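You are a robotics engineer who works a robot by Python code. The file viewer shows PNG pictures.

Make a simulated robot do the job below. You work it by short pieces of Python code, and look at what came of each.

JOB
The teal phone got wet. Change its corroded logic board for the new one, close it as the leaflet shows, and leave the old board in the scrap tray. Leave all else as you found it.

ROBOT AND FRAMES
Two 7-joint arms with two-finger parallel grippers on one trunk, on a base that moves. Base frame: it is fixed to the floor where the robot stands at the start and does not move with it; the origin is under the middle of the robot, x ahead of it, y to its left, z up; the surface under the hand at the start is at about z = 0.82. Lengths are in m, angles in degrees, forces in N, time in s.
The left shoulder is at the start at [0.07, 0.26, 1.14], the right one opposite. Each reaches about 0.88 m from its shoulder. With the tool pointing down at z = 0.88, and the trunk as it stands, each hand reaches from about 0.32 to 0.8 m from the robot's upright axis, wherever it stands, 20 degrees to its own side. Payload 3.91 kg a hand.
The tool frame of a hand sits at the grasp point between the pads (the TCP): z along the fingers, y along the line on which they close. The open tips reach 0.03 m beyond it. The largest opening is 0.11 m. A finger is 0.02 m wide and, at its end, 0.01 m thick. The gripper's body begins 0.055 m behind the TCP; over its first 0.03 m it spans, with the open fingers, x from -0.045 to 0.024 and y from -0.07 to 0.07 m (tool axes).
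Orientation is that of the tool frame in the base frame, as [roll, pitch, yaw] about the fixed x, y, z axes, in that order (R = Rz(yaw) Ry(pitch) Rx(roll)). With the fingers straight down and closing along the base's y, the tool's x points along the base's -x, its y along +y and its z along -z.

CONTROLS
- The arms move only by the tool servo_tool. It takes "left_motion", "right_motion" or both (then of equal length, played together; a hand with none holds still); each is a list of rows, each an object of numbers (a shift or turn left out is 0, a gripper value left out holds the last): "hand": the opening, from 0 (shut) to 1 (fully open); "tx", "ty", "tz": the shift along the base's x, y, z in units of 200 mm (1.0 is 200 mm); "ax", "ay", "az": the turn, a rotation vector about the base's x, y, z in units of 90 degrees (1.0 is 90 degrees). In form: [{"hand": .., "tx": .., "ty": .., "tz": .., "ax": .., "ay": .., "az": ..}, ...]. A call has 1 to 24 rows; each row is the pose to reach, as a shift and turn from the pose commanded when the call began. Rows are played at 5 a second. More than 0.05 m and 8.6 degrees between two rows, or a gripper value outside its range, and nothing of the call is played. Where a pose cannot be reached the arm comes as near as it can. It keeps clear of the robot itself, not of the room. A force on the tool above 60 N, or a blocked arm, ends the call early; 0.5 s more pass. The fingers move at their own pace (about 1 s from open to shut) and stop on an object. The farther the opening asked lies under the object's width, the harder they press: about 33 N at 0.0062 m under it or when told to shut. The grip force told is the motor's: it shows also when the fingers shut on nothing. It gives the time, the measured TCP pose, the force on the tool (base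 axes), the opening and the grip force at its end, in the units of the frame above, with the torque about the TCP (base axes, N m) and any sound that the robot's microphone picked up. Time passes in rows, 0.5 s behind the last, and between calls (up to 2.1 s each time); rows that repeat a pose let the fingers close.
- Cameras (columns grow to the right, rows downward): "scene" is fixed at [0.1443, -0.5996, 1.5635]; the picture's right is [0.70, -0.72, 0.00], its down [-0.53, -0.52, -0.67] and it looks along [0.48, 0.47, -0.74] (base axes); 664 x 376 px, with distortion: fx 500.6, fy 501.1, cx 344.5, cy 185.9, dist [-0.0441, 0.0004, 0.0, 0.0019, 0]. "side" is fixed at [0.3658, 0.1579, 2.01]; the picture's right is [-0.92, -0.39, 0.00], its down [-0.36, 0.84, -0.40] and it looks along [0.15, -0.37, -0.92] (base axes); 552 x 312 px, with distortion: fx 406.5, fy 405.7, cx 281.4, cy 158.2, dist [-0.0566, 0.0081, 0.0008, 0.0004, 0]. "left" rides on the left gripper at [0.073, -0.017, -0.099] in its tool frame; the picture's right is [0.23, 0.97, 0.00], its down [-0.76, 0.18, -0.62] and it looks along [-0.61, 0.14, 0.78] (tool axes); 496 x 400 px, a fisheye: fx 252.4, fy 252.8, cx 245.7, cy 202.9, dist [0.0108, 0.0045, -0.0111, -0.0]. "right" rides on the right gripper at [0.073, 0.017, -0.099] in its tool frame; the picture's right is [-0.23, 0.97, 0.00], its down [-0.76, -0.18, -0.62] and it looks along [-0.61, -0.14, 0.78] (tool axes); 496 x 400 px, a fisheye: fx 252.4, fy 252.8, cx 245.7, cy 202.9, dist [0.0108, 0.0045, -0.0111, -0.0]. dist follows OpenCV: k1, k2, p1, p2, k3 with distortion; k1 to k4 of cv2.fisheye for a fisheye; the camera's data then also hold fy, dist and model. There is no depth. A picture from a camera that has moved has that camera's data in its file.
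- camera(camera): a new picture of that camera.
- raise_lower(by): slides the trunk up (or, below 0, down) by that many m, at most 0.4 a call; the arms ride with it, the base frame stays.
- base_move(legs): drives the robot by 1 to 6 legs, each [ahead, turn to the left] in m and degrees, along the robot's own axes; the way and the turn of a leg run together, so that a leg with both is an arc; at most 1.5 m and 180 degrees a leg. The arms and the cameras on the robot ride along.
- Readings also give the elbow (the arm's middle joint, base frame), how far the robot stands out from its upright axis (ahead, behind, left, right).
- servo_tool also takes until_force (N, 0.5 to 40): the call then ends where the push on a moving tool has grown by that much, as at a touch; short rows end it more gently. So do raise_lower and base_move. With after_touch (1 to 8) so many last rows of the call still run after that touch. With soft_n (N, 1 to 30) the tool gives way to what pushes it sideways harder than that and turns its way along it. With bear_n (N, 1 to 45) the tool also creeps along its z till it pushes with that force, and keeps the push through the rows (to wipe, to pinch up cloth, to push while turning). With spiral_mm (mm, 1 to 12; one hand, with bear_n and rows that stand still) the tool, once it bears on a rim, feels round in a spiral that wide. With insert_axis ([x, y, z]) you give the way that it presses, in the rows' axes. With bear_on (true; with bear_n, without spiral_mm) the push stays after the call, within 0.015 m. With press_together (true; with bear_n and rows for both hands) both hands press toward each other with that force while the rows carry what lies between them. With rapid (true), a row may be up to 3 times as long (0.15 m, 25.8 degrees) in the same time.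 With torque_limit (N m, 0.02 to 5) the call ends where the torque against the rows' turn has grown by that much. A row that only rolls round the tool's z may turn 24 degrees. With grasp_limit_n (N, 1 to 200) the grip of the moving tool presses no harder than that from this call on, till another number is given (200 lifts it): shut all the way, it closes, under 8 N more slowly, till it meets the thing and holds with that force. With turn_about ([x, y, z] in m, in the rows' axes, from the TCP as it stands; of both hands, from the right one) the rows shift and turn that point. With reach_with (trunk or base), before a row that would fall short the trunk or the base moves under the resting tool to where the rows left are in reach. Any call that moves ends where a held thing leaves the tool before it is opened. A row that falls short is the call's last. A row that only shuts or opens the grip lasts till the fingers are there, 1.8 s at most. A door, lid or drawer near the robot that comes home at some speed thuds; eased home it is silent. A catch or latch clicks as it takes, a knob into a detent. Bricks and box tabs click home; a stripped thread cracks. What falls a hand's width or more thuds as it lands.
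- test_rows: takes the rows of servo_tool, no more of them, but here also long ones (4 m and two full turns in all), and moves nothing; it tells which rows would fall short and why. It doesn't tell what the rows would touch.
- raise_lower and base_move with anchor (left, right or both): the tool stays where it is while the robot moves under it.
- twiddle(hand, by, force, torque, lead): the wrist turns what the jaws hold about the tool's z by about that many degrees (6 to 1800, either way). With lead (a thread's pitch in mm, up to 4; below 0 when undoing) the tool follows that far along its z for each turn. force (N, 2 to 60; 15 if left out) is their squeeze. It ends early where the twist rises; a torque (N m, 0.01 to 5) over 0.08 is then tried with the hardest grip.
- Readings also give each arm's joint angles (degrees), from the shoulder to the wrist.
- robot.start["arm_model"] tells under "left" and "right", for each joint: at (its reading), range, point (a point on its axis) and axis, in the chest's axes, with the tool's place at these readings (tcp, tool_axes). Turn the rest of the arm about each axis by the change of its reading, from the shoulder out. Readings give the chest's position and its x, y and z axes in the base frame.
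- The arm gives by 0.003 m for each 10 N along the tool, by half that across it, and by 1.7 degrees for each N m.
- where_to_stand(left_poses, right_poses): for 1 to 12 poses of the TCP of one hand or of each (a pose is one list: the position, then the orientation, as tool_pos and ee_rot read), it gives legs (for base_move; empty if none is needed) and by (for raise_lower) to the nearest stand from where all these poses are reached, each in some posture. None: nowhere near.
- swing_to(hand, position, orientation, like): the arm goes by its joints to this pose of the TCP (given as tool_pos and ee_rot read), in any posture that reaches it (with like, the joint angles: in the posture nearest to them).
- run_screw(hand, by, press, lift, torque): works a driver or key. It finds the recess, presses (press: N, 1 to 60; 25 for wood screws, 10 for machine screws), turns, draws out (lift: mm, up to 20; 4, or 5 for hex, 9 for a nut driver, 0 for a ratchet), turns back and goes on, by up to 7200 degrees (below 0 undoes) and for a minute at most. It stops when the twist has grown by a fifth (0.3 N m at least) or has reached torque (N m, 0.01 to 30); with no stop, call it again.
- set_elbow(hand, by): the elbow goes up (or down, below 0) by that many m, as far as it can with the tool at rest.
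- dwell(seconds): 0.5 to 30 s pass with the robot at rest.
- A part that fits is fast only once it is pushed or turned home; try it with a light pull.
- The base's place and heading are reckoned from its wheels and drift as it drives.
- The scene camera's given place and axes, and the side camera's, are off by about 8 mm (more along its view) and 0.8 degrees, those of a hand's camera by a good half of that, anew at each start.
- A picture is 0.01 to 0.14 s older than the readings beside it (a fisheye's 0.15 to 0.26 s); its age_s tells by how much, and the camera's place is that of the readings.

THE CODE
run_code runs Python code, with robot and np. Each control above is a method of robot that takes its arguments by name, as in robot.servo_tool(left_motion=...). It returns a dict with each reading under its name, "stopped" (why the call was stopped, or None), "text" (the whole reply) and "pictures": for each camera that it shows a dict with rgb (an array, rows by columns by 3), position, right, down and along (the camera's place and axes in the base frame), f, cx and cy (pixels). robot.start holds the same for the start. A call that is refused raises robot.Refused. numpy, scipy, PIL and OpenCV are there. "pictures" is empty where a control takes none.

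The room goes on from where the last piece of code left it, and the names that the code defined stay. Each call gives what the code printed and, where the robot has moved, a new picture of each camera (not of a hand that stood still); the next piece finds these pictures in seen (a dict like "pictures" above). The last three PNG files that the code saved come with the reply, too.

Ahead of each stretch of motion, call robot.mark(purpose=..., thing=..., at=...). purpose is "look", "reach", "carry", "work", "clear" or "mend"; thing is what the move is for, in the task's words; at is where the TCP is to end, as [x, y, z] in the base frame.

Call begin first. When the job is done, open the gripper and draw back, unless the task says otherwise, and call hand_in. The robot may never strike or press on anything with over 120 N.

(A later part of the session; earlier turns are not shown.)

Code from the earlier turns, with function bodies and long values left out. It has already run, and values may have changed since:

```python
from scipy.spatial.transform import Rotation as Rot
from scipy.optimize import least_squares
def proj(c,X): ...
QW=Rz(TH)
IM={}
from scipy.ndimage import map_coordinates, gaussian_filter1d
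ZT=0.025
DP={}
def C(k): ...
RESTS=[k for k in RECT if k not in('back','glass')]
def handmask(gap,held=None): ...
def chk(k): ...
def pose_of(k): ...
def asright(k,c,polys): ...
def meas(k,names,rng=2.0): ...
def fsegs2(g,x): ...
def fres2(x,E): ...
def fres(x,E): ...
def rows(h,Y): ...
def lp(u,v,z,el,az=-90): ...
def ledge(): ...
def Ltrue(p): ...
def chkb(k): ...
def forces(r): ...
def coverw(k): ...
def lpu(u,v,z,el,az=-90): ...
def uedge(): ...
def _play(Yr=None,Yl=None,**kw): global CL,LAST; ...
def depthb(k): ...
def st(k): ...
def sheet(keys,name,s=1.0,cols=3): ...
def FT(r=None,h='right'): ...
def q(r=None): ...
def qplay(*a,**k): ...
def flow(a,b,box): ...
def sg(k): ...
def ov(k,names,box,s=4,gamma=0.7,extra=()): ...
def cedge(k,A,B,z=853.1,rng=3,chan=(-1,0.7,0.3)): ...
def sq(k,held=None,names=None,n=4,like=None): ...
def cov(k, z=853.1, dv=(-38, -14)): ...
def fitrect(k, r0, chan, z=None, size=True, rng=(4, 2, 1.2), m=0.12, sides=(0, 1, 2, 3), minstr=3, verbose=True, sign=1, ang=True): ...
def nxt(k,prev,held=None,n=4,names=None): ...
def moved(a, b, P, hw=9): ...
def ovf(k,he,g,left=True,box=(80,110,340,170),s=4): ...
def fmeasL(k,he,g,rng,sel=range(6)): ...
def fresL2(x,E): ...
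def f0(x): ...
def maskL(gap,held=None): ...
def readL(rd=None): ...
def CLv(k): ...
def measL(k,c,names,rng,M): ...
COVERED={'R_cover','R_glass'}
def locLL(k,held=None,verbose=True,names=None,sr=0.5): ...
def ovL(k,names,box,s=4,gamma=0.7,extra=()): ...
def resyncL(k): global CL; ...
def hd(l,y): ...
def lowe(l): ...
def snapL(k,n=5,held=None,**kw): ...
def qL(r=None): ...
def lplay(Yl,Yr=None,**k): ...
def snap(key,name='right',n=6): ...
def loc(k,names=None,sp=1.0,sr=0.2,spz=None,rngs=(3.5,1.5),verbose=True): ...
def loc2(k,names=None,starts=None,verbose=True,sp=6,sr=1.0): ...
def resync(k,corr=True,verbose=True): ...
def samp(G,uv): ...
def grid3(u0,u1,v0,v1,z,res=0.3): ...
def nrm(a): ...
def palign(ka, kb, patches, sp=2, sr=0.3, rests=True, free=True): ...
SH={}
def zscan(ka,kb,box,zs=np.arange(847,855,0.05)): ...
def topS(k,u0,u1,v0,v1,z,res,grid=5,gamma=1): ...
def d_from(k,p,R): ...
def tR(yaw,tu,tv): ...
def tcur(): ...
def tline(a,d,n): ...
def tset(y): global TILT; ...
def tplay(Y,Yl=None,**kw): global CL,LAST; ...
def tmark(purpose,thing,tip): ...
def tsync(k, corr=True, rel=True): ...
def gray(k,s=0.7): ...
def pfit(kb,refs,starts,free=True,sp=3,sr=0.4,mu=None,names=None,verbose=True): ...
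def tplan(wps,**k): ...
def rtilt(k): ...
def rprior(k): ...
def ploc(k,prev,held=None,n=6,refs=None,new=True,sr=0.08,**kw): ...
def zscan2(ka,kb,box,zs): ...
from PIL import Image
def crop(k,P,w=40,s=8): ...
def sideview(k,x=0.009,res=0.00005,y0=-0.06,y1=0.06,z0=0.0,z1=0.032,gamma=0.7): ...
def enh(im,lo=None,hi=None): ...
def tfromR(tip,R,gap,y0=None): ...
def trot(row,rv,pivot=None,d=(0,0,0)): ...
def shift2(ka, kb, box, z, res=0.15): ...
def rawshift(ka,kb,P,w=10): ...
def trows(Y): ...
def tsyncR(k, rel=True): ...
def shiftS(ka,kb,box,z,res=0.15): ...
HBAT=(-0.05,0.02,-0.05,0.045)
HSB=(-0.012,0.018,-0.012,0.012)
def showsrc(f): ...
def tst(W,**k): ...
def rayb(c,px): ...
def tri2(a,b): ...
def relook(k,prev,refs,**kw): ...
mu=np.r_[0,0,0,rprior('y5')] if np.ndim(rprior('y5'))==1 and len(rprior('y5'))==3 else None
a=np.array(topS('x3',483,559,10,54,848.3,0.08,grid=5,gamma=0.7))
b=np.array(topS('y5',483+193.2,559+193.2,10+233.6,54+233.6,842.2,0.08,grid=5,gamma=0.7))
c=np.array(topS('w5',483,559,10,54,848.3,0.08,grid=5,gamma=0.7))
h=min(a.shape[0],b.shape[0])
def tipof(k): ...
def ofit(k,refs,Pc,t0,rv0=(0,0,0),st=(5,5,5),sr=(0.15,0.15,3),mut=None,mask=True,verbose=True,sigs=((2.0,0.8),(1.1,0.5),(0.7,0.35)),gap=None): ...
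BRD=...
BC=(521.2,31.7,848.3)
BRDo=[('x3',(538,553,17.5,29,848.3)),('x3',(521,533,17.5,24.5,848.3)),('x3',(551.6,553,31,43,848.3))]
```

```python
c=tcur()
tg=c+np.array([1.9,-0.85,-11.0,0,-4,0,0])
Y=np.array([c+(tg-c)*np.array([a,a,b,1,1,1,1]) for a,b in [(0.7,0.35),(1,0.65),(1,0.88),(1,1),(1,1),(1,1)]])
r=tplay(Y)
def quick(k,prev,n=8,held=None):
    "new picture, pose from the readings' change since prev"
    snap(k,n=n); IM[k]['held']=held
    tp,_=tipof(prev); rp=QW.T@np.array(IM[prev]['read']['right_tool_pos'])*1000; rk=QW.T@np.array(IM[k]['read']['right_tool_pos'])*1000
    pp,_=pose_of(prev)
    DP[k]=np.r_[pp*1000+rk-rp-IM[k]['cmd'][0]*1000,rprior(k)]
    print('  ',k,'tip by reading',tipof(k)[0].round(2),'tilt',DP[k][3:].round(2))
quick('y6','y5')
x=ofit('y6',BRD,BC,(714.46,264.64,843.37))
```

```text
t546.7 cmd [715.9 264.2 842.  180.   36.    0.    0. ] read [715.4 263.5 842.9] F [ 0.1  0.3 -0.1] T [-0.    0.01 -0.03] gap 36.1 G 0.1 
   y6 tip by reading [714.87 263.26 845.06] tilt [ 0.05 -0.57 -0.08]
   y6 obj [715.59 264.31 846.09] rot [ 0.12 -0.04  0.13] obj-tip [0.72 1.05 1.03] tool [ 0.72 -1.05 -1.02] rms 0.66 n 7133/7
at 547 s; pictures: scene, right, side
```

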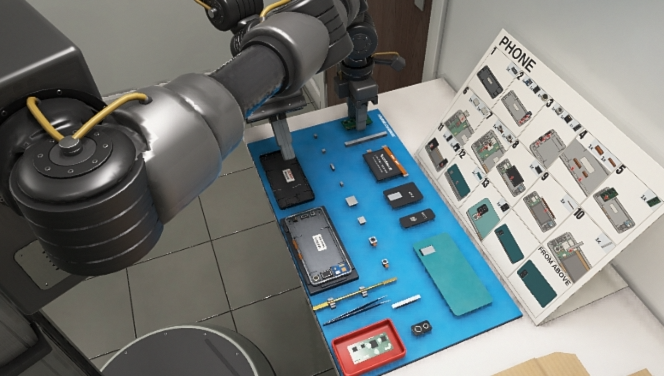

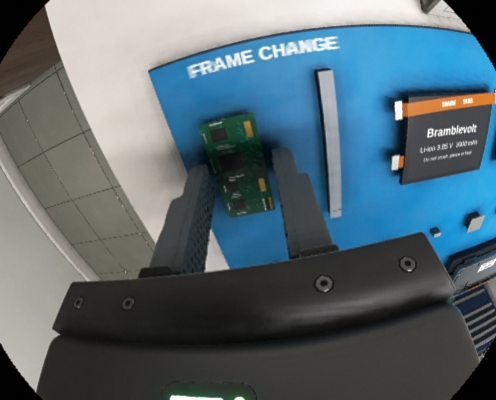

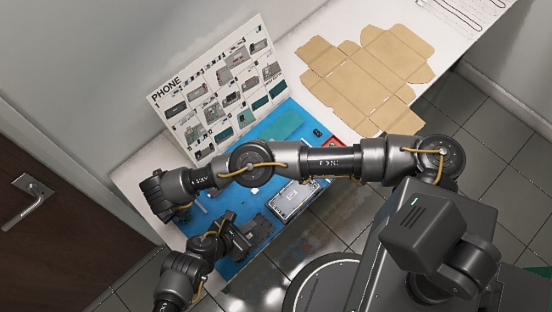

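```python
Image.fromarray(np.array(topS('y5',760,800,190,300,834,0.2,grid=10))).save('b.png')
NB5=[('y5',(684,715,251,279,843.37),1),('y5',(715,746,251,279,843.37),1)]
ST5=NB5+[('y5',(694,726,95,155,845.3),1),('y5',(770,792,200,285,834),1)]
mu=np.r_[0,0,0,rprior('y6')]
pfit('y6',ST5,[DP['y6']],sr=0.15,mu=mu,names=['R_batt'])
pfit('y6',NB5,[DP['y6']],sr=0.15,mu=mu,names=['R_batt'])
x=ofit('y6',BRD,BC,(714.46,264.64,843.37))
Image.fromarray(np.hstack([np.array(topS(k,675,755,240,290,843.37,0.08,grid=5,gamma=0.7)) for k in ['y5','y6']])).save('a.png')
```

```text
y6 tip [714.07 263.52 843.09] rel [714.07 263.52] tilt [ 0.11 -0.32 -0.29] rms 0.23 (34635) edges 0/0
   y6 tip [714.26 263.49 843.43] rel [714.26 263.49] tilt [-0.07 -0.48 -0.19] rms 0.37 (10920) edges 0/0
   y6 obj [715.05 264.51 844.6 ] rot [ 0.08 -0.06 -0.01] obj-tip [0.79 1.02 1.16] tool [ 0.8  -1.02 -1.16] rms 0.66 n 7133/7
at 547 s; pictures: b.png, a.png
```

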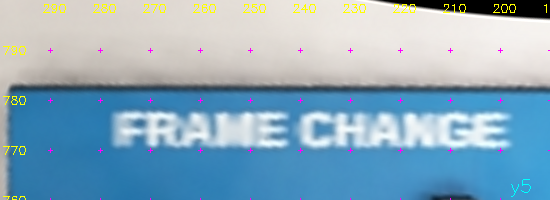

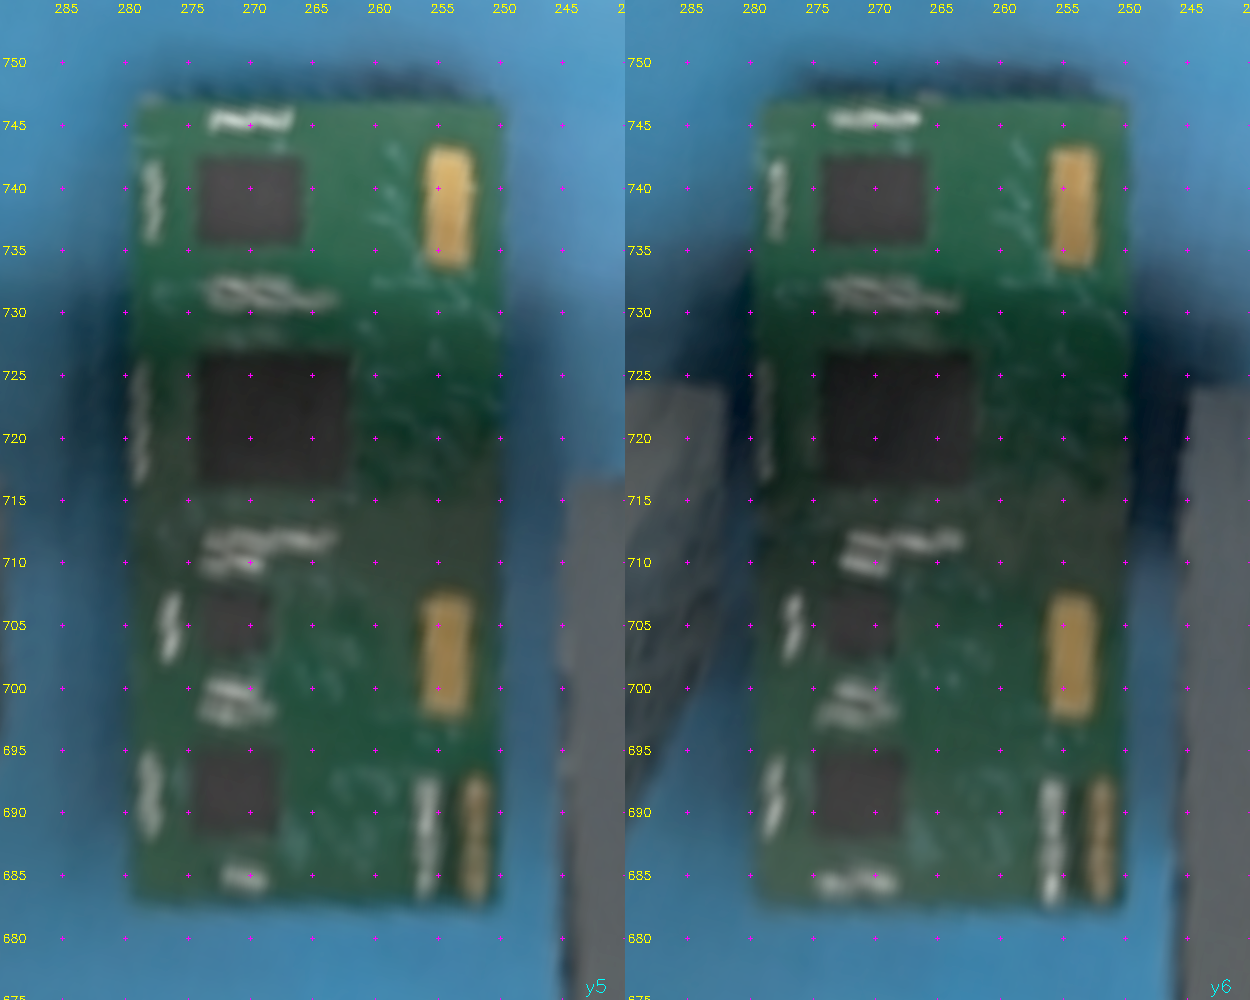

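```python
c=tcur()
tg=c+np.array([0.5,1.1,-0.8,0,0,0,0])
g=tg.copy(); g[4]=27.5
Y=np.array([tg,tg,g])
r=tplay(Y,grasp_limit_n=10)
```

```text
t548.3 cmd [716.4 265.2 841.2 180.   27.5   0.    0. ] read [715.8 266.6 840.6] F [0.1 0.1 0.1] T [-0.01  0.03 -0.01] gap 29.7 G 8.4
at 548 s; pictures: scene, right, side
```

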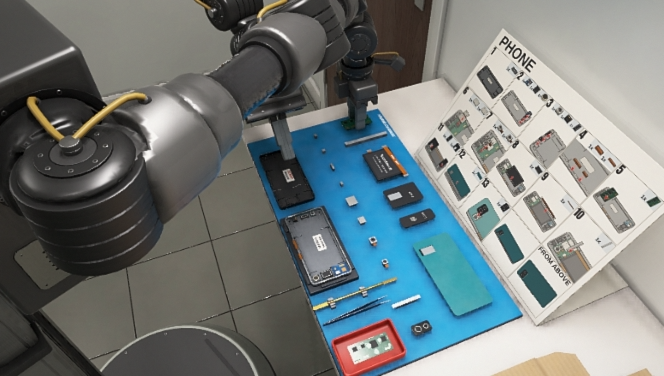

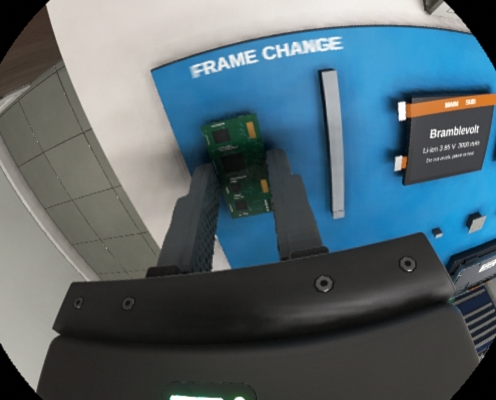

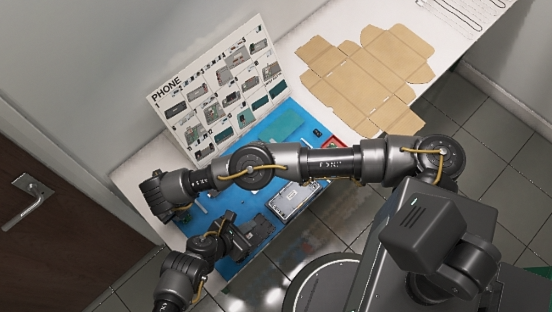

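```python
quick('y7','y6')
pfit('y7',ST5[2:],[DP['y7']],sr=0.15,mu=np.r_[0,0,0,rprior('y7')],names=['R_batt'])
x=ofit('y7',BRD,BC,(714.8,265,843.8))
x=ofit('y7',[(a,b,1) for a,b,_ in NB5],(714.46,264.64,843.37),(714.8,265,843.8))
tmark('carry','the new logic board to its seat in the phone',[520.5,31.5,848.5])
c=tcur()
Y0=np.array([c+[0,0,dz,0,0,0,0] for dz in (2,7)])
W=[[714,255,864,180,27.5,0,0],[700,180,874,180,27.5,0,0],[655,80,874,180,27.5,1,0],[565,36,868,180,27.5,3,0],[524,31.8,861,180,27.5,4,0],[521,31.8,856,180,27.5,4,0]]
Y=np.vstack([Y0,tplan(W,vmax=30,hold=2,start=Y0[-1])])
print(len(Y),robot.test_rows(right_motion=trows(Y[:24]))['text'][:200])
r=tplay(Y)
snap('y8',n=8)
Image.fromarray(IM['y8']['rgb']).resize((1488,1200),Image.LANCZOS).save('a.png')
```

```text
y7 tip by reading [714.73 266.65 841.13] tilt [ 0.05 -0.57 -0.08]
   y7 tip [714.27 265.28 841.93] rel [714.27 265.28] tilt [ 0.01 -0.48 -0.25] rms 0.13 (23715) edges 0/0
   y7 obj [714.4  265.02 843.7 ] rot [-0.02  0.07 -0.21] obj-tip [ 0.13 -0.26  1.77] tool [ 0.15  0.26 -1.77] rms 0.65 n 6296/6
   y7 obj [714.09 265.11 843.1 ] rot [ 0.05 -0.03 -0.11] obj-tip [-0.18 -0.17  1.16] tool [-0.17  0.17 -1.16] rms 0.41 n 12749/2
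18 every row is in reach
t552.0 cmd [521.   31.8 856.  180.   27.5   4.    0. ] read [519.7  29.2 857.4] F [-0.   0.2 -0.2] T [0.   0.02 0.04] gap 29.7 G 8.1
at 552 s; pictures: scene, right, side, a.png
```

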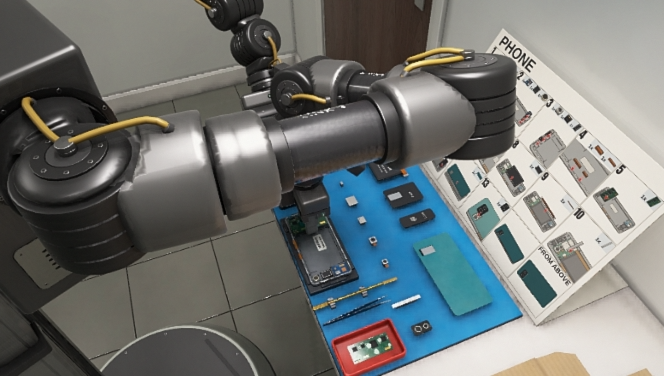

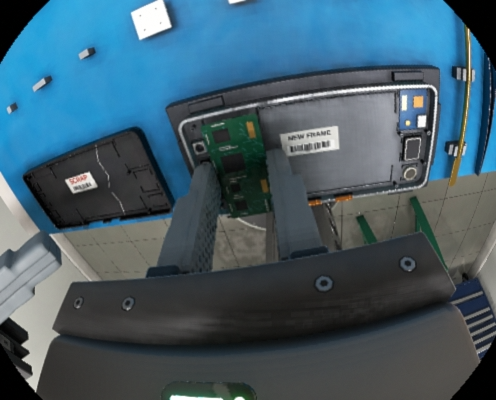

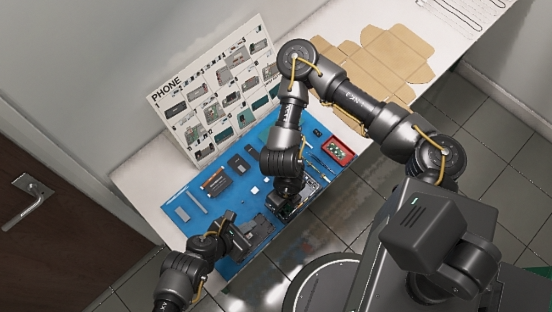

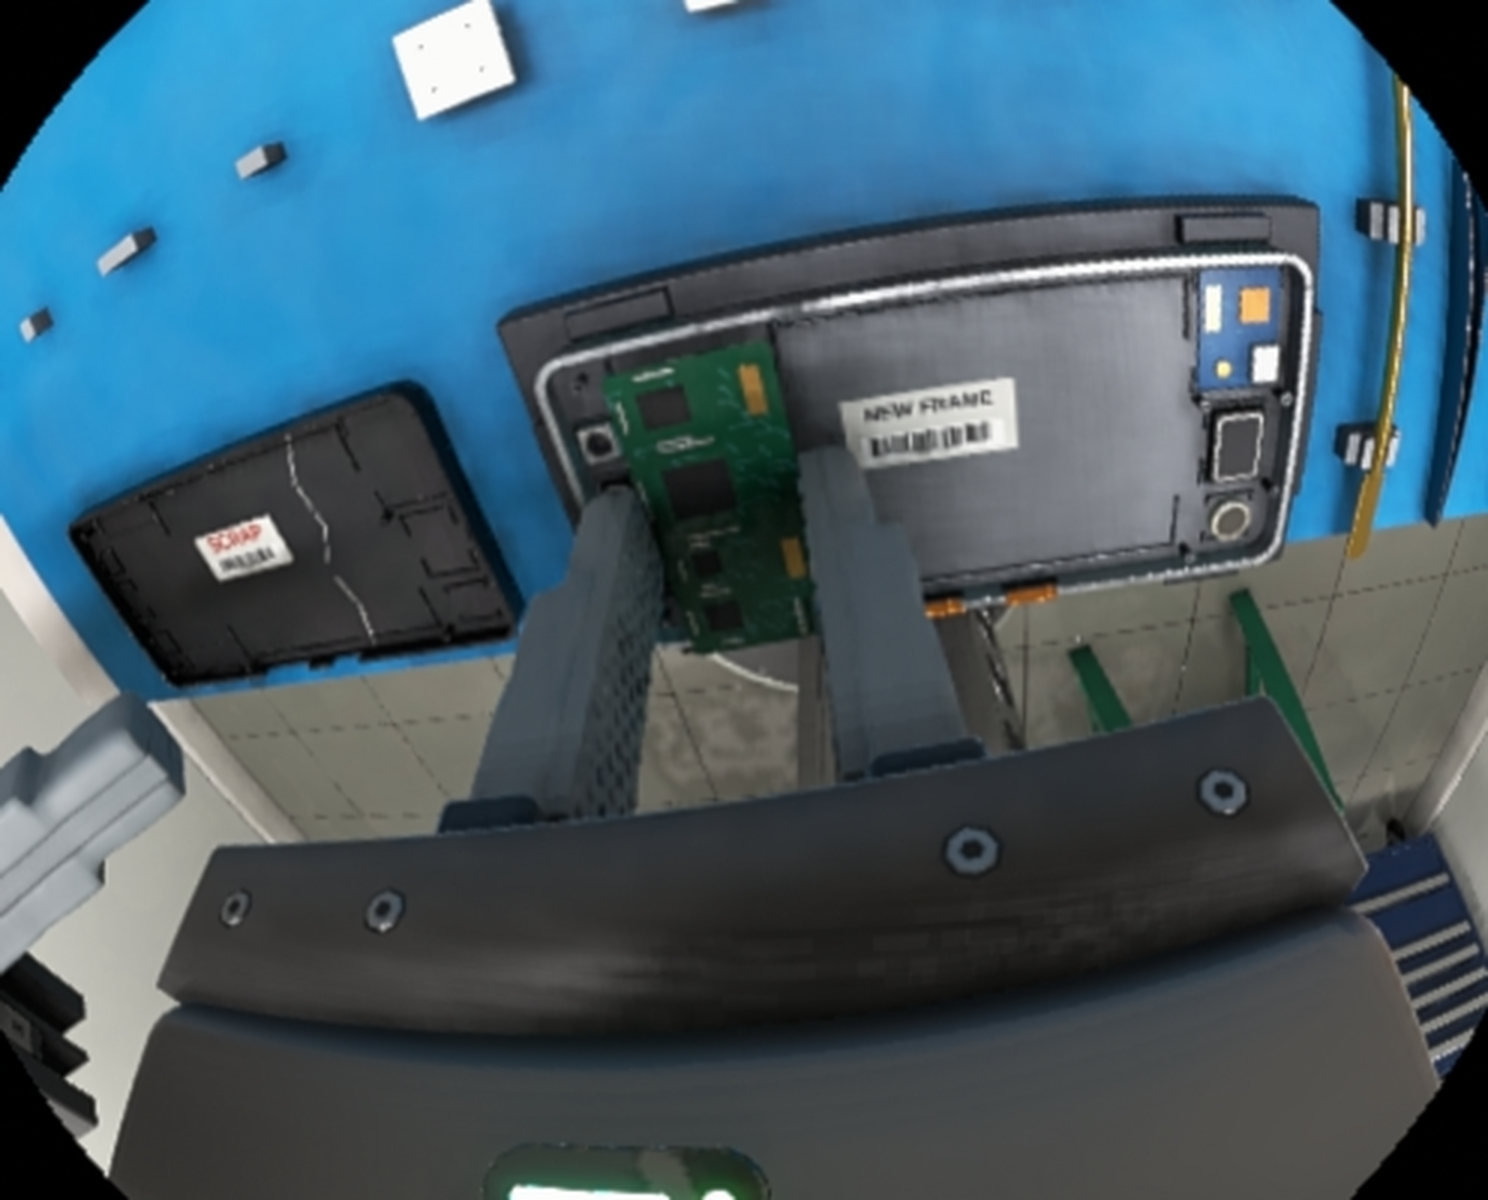

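```python
print(HBAT,HSB)
HNB=(-0.034,0.034,-0.016,0.016,ZT-0.0015) if not isinstance(HSB,list) else None
REFM=[('x3',(522,536,-28,0,846.4)),('x3',(529,553,-84,-66,848.2)),('x3',(507,523,-82,-69,850.1)),('x3',(491,501,-82,-71,850.3)),('x3',(532,542,50,58,849.9)),('x3',(546,555,49,58,850.5)),('x3',(604,627,47,71,842.4),1),('x3',(515,535,160,200,836),1)]
```

```text
(-0.05, 0.02, -0.05, 0.045) (-0.012, 0.018, -0.012, 0.012)
at 552 s; pictures: none, as the robot has not moved
```

```python
HNB=(-0.034,0.034,-0.016,0.016)
ploc('y8','x3',held=HNB,refs=REFM,new=False)
def held_obj(k,refs,Pc,tool0,tu,tv=0,**kw):
    tip,R=tipof(k); x=ofit(k,refs,Pc,tip+R@np.array(tool0,float),rv0=(tu,tv,0),**kw); print('     rel',(x[:2]-SH.get(k,np.zeros(2))).round(2)); return x
x=held_obj('y8',BRD,BC,(0.15,0.26,-1.7),4)
print(rawshift('y7','y8',None) if False else '')
a=np.array(topS('y8',483,559,5,62,x[2],0.08,grid=5,gamma=0.7)); Image.fromarray(a).save('a.png')
```

```text
y8 tip [520.37  31.72 857.1 ] rel [520.42  30.7 ] tilt [-0.07 -0.29 -0.07] rms 0.18 (16218) edges 14/16
   y8 obj [520.41  31.41 858.59] rot [ 3.79 -0.15 -0.14] obj-tip [ 0.05 -0.32  1.49] tool [ 0.05  0.22 -1.51] rms 0.46 n 6301/6
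     rel [520.47  30.38]
at 552 s; pictures: a.png
```

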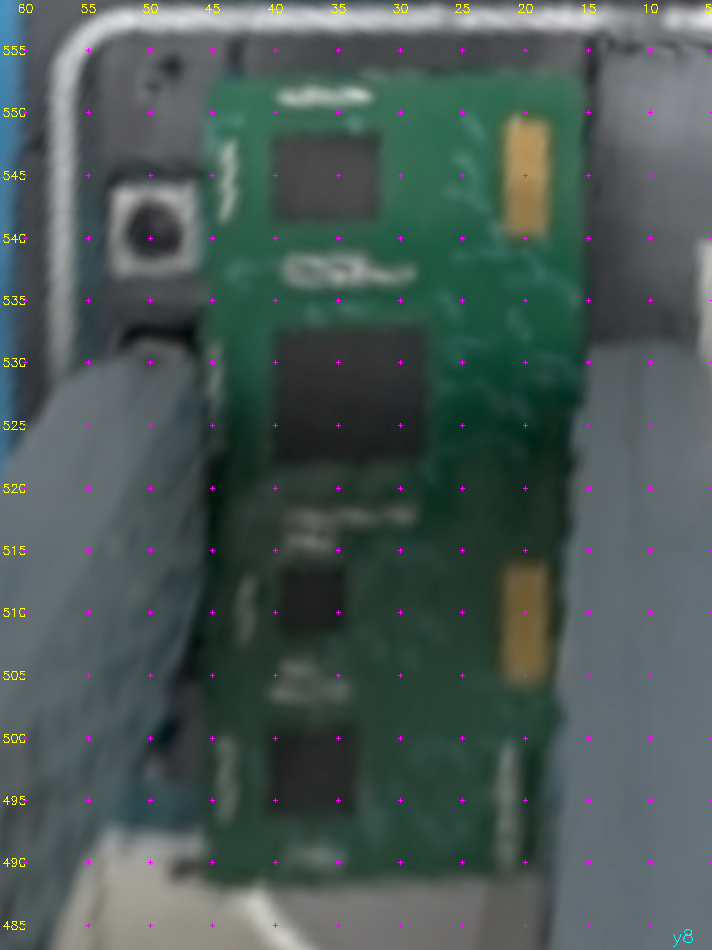

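```python
c=tcur()
tg=c+np.array([0.25,1.15,-6.8,0,0,1.2,0])
Y=np.array([c+(tg-c)*np.array([a,a,b,1,1,a,1]) for a,b in [(0.7,0.35),(1,0.65),(1,0.88),(1,1),(1,1),(1,1)]])
r=tplay(Y)
ploc('y9','y8',held=HNB,refs=REFM)
x=held_obj('y9',BRD,BC,(0.05,0.22,-1.5),5)
```

```text
t553.3 cmd [521.2  33.  849.2 180.   27.5   5.2   0. ] read [520.1  30.8 849.9] F [-0.1  0.3  0.2] T [-0.    0.01  0.01] gap 29.7 G 7.9 
   y9 tip [520.34  32.81 850.55] rel [520.35  31.87] tilt [-0.19 -0.11 -0.1 ] rms 0.18 (15633) edges 14/16
   y9 obj [520.67  32.27 852.71] rot [ 4.88  0.06 -0.11] obj-tip [ 0.34 -0.54  2.16] tool [ 0.34  0.35 -2.2 ] rms 0.48 n 6287/6
     rel [520.68  31.33]
at 553 s; pictures: scene, right, side
```

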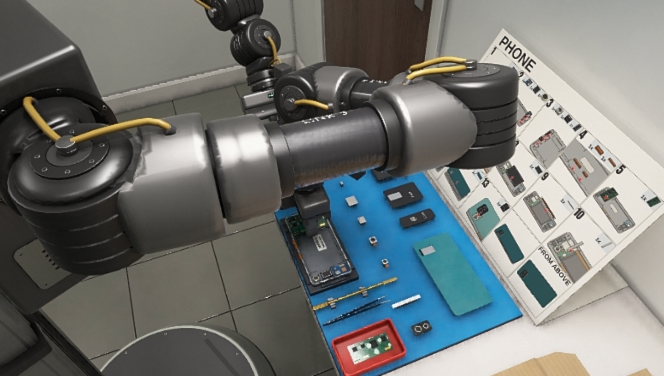

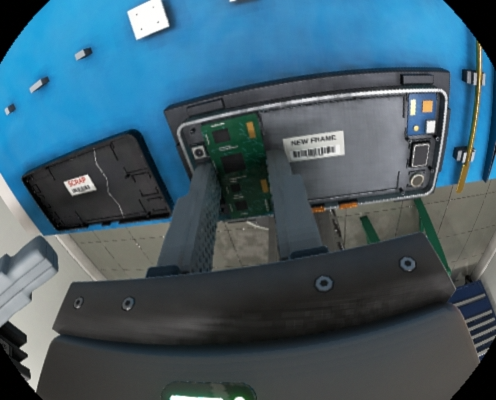

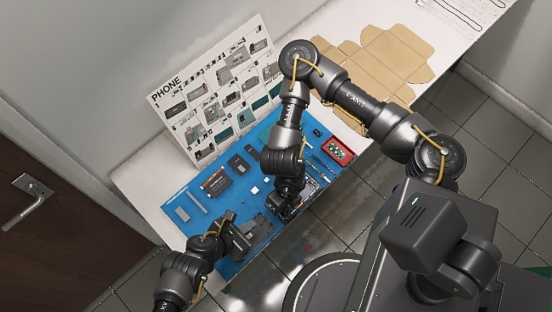

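```python
def touch(d,n,f,**kw):
    "n small steps d until the force grows by f; keeps the commanded pose where it stopped"
    c=tcur(); d=np.r_[d,np.zeros(7-len(d))]
    Y=np.array([c+d*i for i in range(1,n+1)])
    r=tplay(Y,until_force=f,**kw)
    import re
    m=re.search(r'stopped in row (\d+)',r['text'])
    if m: tset(c+d*(int(m.group(1))-0.7)); print('   cmd now',tcur().round(2))
    return r
r=touch([0.02,0.03,-0.6],6,1.2)
ploc('y10','y9',held=HNB,refs=REFM)
x=held_obj('y10',BRD,BC,(0.2,0.3,-1.8),5,sr=(1,0.5,3))
a=np.array(topS('y10',483,559,5,62,849,0.08,grid=5,gamma=0.7)); Image.fromarray(a).save('a.png')
```

```text
t554.7 cmd [521.4  33.1 845.6 180.   27.5   5.2   0. ] read [520.8  30.5 848.7] F [-0.5 -0.1  1. ] T [-0.05  0.04 -0.01] gap 29.7 G 8.3 
   > stopped in row 5 (right hand): the force on the tool changed by as much as was asked; the commanded pose now lies on the row's line, as far along as the tool got
STOPPED
   cmd now [521.34  33.08 846.62 180.    27.5    5.2    0.  ]
   y10 tip [520.76  32.92 848.34] rel [520.73  31.95] tilt [-0.22 -0.06 -0.1 ] rms 0.17 (15684) edges 14/16
   y10 obj [521.13  32.35 850.75] rot [ 3.2   0.2  -0.03] obj-tip [ 0.38 -0.56  2.41] tool [ 0.38  0.35 -2.45] rms 0.46 n 6290/6
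     rel [521.11  31.38]
at 555 s; pictures: scene, side, a.png
```

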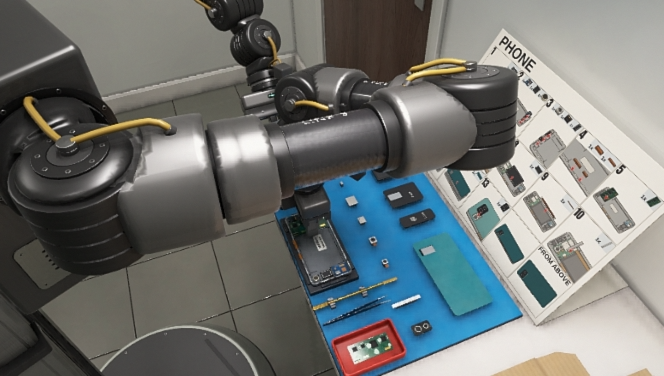

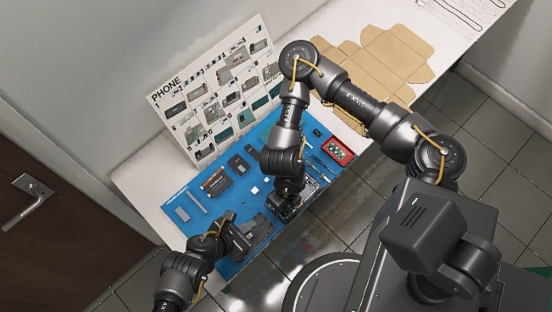

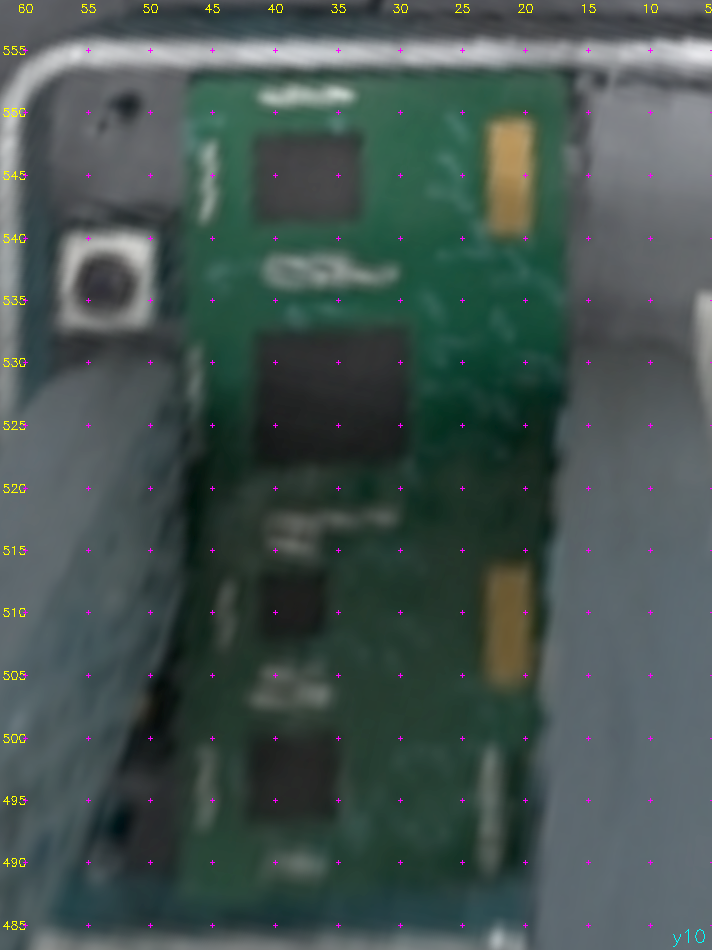

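```python
c=tcur()
Y=np.array([c+[0,0,0.3,0,6,0,0],c+[0,0,0.4,0,6,0,0],c+[0,0,1.5,0,6,-1,0],c+[0,0,3.5,0,6,-3,0],c+[0,0,4.5,0,6,-5.2,0],c+[0,0,4.5,0,6,-5.2,0],c+[0,0,4.5,0,6,-5.2,0]])
r=tplay(Y,grasp_limit_n=200)
ploc('y11','y10',held=None,refs=REFM)
def seat_obj(k,refs,Pc,rel0=None,dz=0,st=(3,3,0.02),sr=(.02,.02,3),**kw):
    sh=SH.get(k,np.zeros(2)); p=np.array(Pc if rel0 is None else rel0,float)
    x=ofit(k,refs,Pc,np.r_[p[:2]+sh,Pc[2]+dz],st=st,sr=sr,**kw); print('     rel',(x[:2]-sh).round(2),'z %.2f'%x[2]); return x
x=seat_obj('y11',BRD,BC)
x=seat_obj('y11',BRD,BC,st=(3,3,2),sr=(1,1,3))
a=np.array(topS('y11',483,559,5,62,848.3,0.08,grid=5,gamma=0.7));b=np.array(topS('x3',483,559,5,62,848.3,0.08,grid=5,gamma=0.7)); Image.fromarray(np.hstack([a,b])).save('a.png')
```

```text
t556.6 cmd [521.3  33.1 851.1 180.   33.5   0.    0. ] read [519.3  33.3 852.8] F [-0.  -0.5  0.1] T [ 0.04 -0.01  0.  ] gap 33.5 G 0.0 
   y11 tip [520.24  32.93 853.62] rel [520.04  32.43] tilt [ 0.15 -0.37 -0.05] rms 0.16 (16144) edges 15/18
   y11 obj [521.12  32.08 848.3 ] rot [-0.   -0.   -0.09] obj-tip [ 0.88 -0.85 -5.32] tool [0.84 0.87 5.33] rms 0.31 n 6851/7
     rel [520.92  31.57] z 848.30
   y11 obj [521.3   32.   848.73] rot [-0.22 -0.46 -0.17] obj-tip [ 1.06 -0.93 -4.89] tool [1.03 0.94 4.9 ] rms 0.31 n 6844/7
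     rel [521.1  31.5] z 848.73
at 557 s; pictures: scene, right, side, a.png
```

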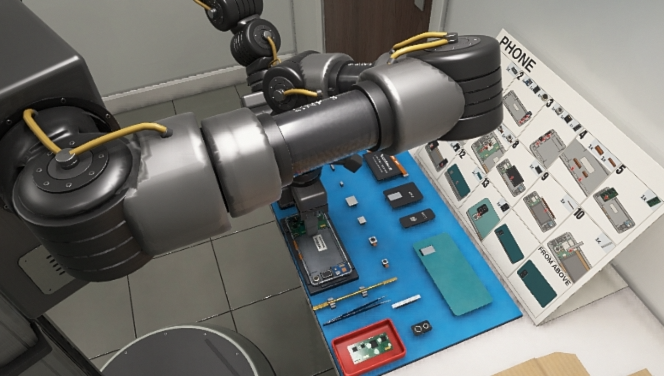

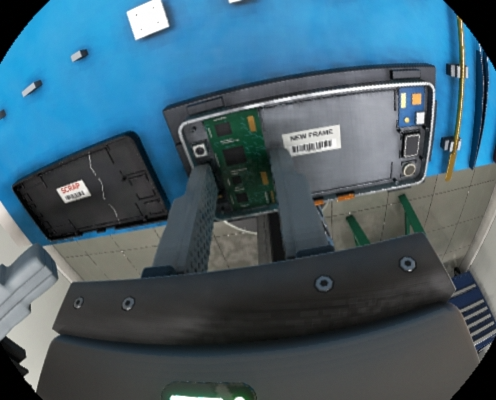

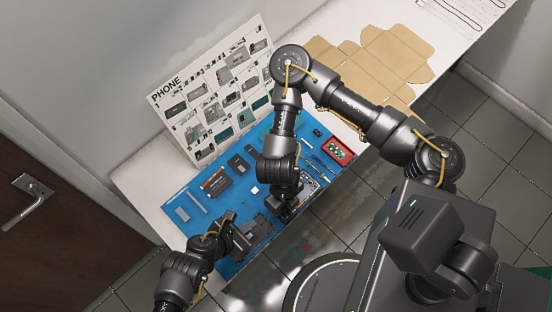

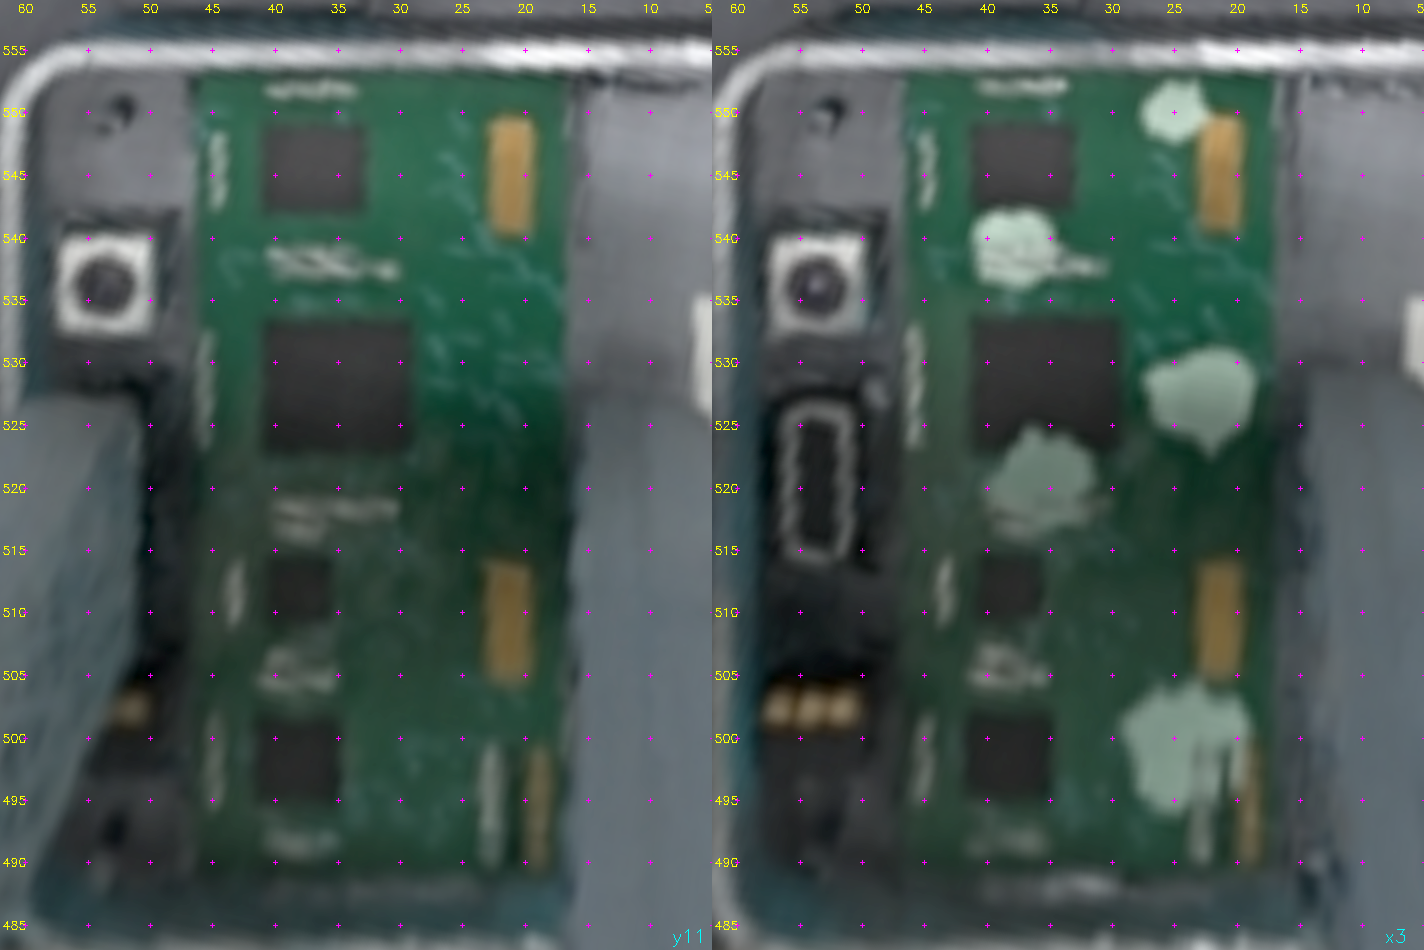

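```python
tmark('work','press the new logic board home',[521,31.5,848.3])
c=tcur()
p=c+[0.8,-0.8,0,0,0,0,0]; p[4]=4
Y=np.array([p+[0,0,dz,0,0,0,0] for dz in (-0.5,-1.8,-3,-4,-4.8,-5.5,-6.2,-6.9,-7.6,-8.3)])
r=tplay(Y,until_force=6)
```

```text
t558.8 cmd [522.1  32.3 842.8 180.    4.    0.    0. ] read [520.   32.8 848.8] F [-0.4 -0.1  0.7] T [ 0.01  0.02 -0.02] gap 5.0 G 0.0 HEARD snap
   > stopped in row 8 (right hand): the force on the tool changed by as much as was asked; the commanded pose now lies on the row's line, as far along as the tool got
STOPPED
at 559 s; pictures: scene, right, side
```

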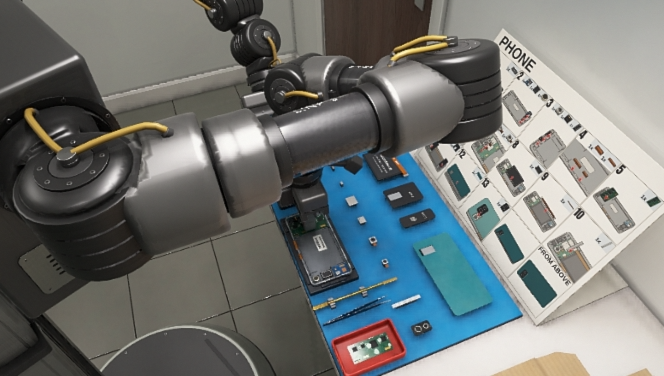

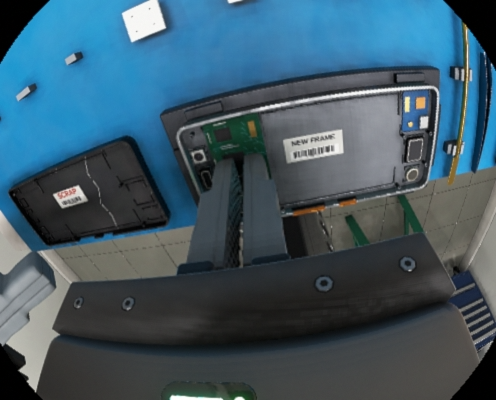

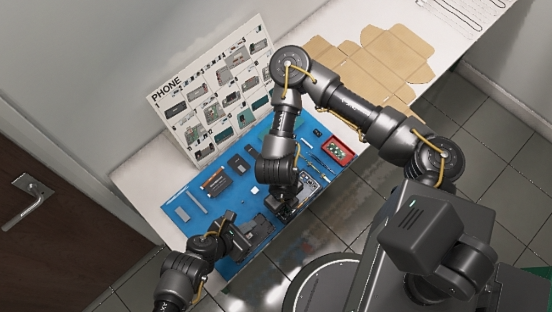

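```python
tset(np.array([522.1,32.3,846.4,180,5,0,0.]))
ploc('y12','y11',refs=REFM)
x=seat_obj('y12',BRD,BC)
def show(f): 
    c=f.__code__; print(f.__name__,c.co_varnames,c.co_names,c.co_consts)
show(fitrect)
```

```text
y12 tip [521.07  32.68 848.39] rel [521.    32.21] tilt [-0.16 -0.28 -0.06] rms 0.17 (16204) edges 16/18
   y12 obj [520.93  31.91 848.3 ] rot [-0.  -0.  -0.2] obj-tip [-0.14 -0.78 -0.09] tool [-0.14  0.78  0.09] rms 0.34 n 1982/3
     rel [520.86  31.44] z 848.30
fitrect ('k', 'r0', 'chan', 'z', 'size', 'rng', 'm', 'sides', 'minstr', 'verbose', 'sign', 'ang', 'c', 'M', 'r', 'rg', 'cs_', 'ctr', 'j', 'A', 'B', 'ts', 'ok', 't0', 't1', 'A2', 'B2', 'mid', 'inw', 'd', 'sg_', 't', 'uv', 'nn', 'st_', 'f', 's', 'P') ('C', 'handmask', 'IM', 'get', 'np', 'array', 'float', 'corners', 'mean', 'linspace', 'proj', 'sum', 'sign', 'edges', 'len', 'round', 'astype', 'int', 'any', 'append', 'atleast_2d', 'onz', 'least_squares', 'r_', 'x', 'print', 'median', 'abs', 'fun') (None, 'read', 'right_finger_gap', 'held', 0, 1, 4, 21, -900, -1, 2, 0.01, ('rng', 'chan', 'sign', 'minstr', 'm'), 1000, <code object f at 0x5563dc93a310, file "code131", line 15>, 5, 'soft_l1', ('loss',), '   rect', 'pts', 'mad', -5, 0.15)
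at 559 s; pictures: none, as the robot has not moved
```

```python
from scipy.ndimage import gaussian_filter1d as g1
def rfit(k,c,s,z,yaw=0,w=(1/3,1/3,1/3),sign=1,sides=(0,1,2,3),fix=False,rng=1.3,rel=True,frac=0.36,verbose=True,mask=True,fixyaw=False,tu=0,tv=0,minstr=4):
    """sides: 0 +u, 1 +v, 2 -u, 3 -v ; c in the phone frame if rel"""
    cam=C(k); M=handmask(IM[k]['read']['right_finger_gap'],None) if mask else np.zeros((400,496),bool)
    G=IM[k]['rgb'].astype(float)@np.array(w); sh=SH.get(k,np.zeros(2)) if rel else np.zeros(2)
    x=np.r_[c[0],c[1],yaw,s[0],s[1]].astype(float); N=[(1,0),(0,1),(-1,0),(0,-1)]
    for it,rg in enumerate((rng,0.8)):
        obs=[]; a=np.radians(x[2]); R2=np.array([[np.cos(a),-np.sin(a)],[np.sin(a),np.cos(a)]])
        for j in sides:
            n=np.array(N[j],float); t=np.array([-n[1],n[0]]); h=x[3+j%2]/2; L=x[4-j%2]
            for q in np.linspace(-frac,frac,max(5,int(L*1.2)))*L:
                d=np.arange(-rg-0.5,rg+0.5,0.05); prof=0; bad=False
                for dq in (-0.3,0,0.3):
                    l=(n[None]*(h+d)[:,None]+t[None]*(q+dq))@R2.T
                    P=np.c_[l+x[:2]+sh,z+l[:,1]*np.sin(np.radians(tu))-l[:,0]*np.sin(np.radians(tv))]/1000; uv=proj(cam,P)
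                    if uv.min()<2 or uv[:,0].max()>493 or uv[:,1].max()>397 or M[uv[len(uv)//2,1].round().astype(int),uv[len(uv)//2,0].round().astype(int)]: bad=True;break
                    prof=prof+map_coordinates(G,[uv[:,1],uv[:,0]],order=3,prefilter=False)/3
                if bad: continue
                g=-sign*g1(prof,3,order=1)/0.05; g[:10]=0; g[-10:]=0; i=g.argmax()
                if g[i]<minstr or i<=10 or i>=len(g)-11: continue
                lo,hi=max(i-8,0),min(i+9,len(g)); ww=np.clip(g[lo:hi]-0.6*g[i],0,None); dd=(d[lo:hi]*ww).sum()/ww.sum()
                obs.append((j,x[:2]+R2@(n*(h+dd)+t*q)))
        x0=np.r_[c[0],c[1],yaw,s[0],s[1]]
        def f(y):
            a=np.radians(y[2]); R2=np.array([[np.cos(a),-np.sin(a)],[np.sin(a),np.cos(a)]])
            return np.r_[[((R2.T@(p-y[:2]))@N[j]-y[3+j%2]/2)/0.1 for j,p in obs],(y-x0)/np.array([5,5,0.01 if fixyaw else 8]+[0.005 if fix else 2]*2)]
        r_=least_squares(f,x,loss='soft_l1'); x=r_.x
    cnt=[sum(1 for j,_ in obs if j==i) for i in range(4)]
    if verbose: print('  ',k,'c',x[:2].round(2),'yaw %.2f'%x[2],'size',x[3:].round(2),'edges u %.2f..%.2f v %.2f..%.2f'%(x[0]-x[3]/2,x[0]+x[3]/2,x[1]-x[4]/2,x[1]+x[4]/2),'n',cnt,'mad %.2f'%(np.median(np.abs(r_.fun[:-5]))*0.1))
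    return x
GW=(-0.5,1,-0.5)
print('chips');
for c_,s_ in [((545.4,37),(7,8.3)),((527.8,35.1),(11,12)),((511.8,38.1),(5.3,5.3)),((498.2,38.1),(7,7))]:
    rfit('y11',c_,s_,848.3,w=GW,sign=-1,minstr=2)
print('shields')
for k in ['w5','w0','v7b','v0','t0','q0']:
    if k in DP:
        rfit(k,(545.3,36.9),(12,14),849.7 if k[0] in 'wv' else 849.3); rfit(k,(528,35),(18,20),849.7 if k[0] in 'wv' else 849.3)
```

```text
chips
   y11 c [545.44  36.94] yaw -0.27 size [7.16 8.57] edges u 541.86..549.03 v 32.65..41.23 n [10, 8, 10, 8] mad 0.04
   y11 c [528.2   35.03] yaw 0.11 size [10.84 12.2 ] edges u 522.78..533.62 v 28.92..41.13 n [14, 13, 14, 13] mad 0.05
   y11 c [511.58  37.98] yaw -2.15 size [4.94 5.1 ] edges u 509.11..514.05 v 35.43..40.53 n [6, 5, 6, 5] mad 0.09
   y11 c [498.2   38.11] yaw -0.71 size [6.6  7.17] edges u 494.90..501.50 v 34.53..41.70 n [8, 7, 8, 7] mad 0.10
shields
   w5 c [545.34  37.13] yaw 0.18 size [11.31 14.25] edges u 539.68..551.00 v 30.01..44.26 n [16, 13, 15, 13] mad 0.09
   w5 c [527.78  35.31] yaw 0.63 size [17.65 19.91] edges u 518.95..536.60 v 25.35..45.27 n [23, 21, 3, 21] mad 0.16
   w0 c [545.6   37.23] yaw 1.17 size [11.72 14.34] edges u 539.74..551.46 v 30.05..44.40 n [17, 14, 17, 14] mad 0.08
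   w0 c [528.04  35.17] yaw 0.20 size [18.   19.99] edges u 519.04..537.04 v 25.18..45.17 n [24, 0, 16, 21] mad 0.08
   v7b c [545.2   37.31] yaw -0.58 size [11.62 13.9 ] edges u 539.39..551.01 v 30.36..44.26 n [14, 14, 4, 4] mad 0.09
   v7b c [528.  35.] yaw 0.00 size [18. 20.] edges u 519.00..537.00 v 25.00..45.00 n [0, 0, 0, 0] mad nan
   v0 c [545.23  36.94] yaw 0.20 size [11.42 13.82] edges u 539.52..550.94 v 30.03..43.85 n [16, 13, 11, 13] mad 0.06
   v0 c [527.67  35.3 ] yaw -0.20 size [17.75 19.66] edges u 518.80..536.55 v 25.47..45.13 n [23, 21, 17, 21] mad 0.11
   t0 c [544.94  37.69] yaw 0.02 size [11.31 13.59] edges u 539.29..550.59 v 30.89..44.48 n [16, 10, 16, 13] mad 0.06
   t0 c [527.41  35.88] yaw 0.03 size [17.51 19.35] edges u 518.65..536.16 v 26.21..45.56 n [23, 16, 22, 21] mad 0.08
   q0 c [545.28  37.21] yaw 2.19 size [11.84 13.63] edges u 539.36..551.19 v 30.40..44.02 n [16, 14, 16, 14] mad 0.09
   q0 c [527.64  35.22] yaw -0.98 size [17.26 20.36] edges u 519.01..536.27 v 25.04..45.40 n [20, 20, 24, 16] mad 0.07
at 559 s; pictures: none, as the robot has not moved
```

```python
tsync('y12',corr=False,rel=False)
tmark('reach','the small metal shield',[610.1,10.7,841.7])
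W=[[522,32,857,180,8,0,0],[550,26,866,180,14,0,0],[600,13,861,180,20,0,0],[610,10.8,851,180,20,0,0],[610.1,10.7,847,180,20,0,0]]
Y=tplan(W,vmax=20,hold=2); print(len(Y))
r=tplay(Y)
REFN=[('w17',(608,623,-47,-31,845.2),1),('w17',(610,621,-94,-83,844.7),1),('w15',(604,627,47,71,842.4),1),('y11',(519,537,-27,3,846.4)),('y11',(529,553,-84,-66,848.2)),('y11',(519,552,18,46,848.3)),('y11',(611,621,103,115,841),1)]
ploc('z0','y12',refs=REFN)
x=rfit('z0',(616.4,10.7),(12,14),842.8,rel=False,rng=2.5)
Image.fromarray(np.array(topS('z0',595,635,-10,30,842.8,0.05,grid=2))).save('a.png')
```

```text
sync [-1.03  0.38  1.99] corr [0. 0.]
9
t560.7 cmd [610.1  10.7 847.  180.   20.    0.    0. ] read [609.6   9.8 847. ] F [ 0.4  0.3 -0. ] T [-0.01 -0.01  0.01] gap 20.1 G 0.0 
   z0 tip [609.47   9.61 846.21] rel [611.68   9.65] tilt [-0.18  0.65 -0.2 ] rms 0.81 (10322) edges 4/14
   z0 c [616.37  10.25] yaw 0.85 size [12.22 13.96] edges u 610.26..622.48 v 3.27..17.23 n [16, 14, 16, 12] mad 0.07
at 561 s; pictures: scene, right, side, a.png
```

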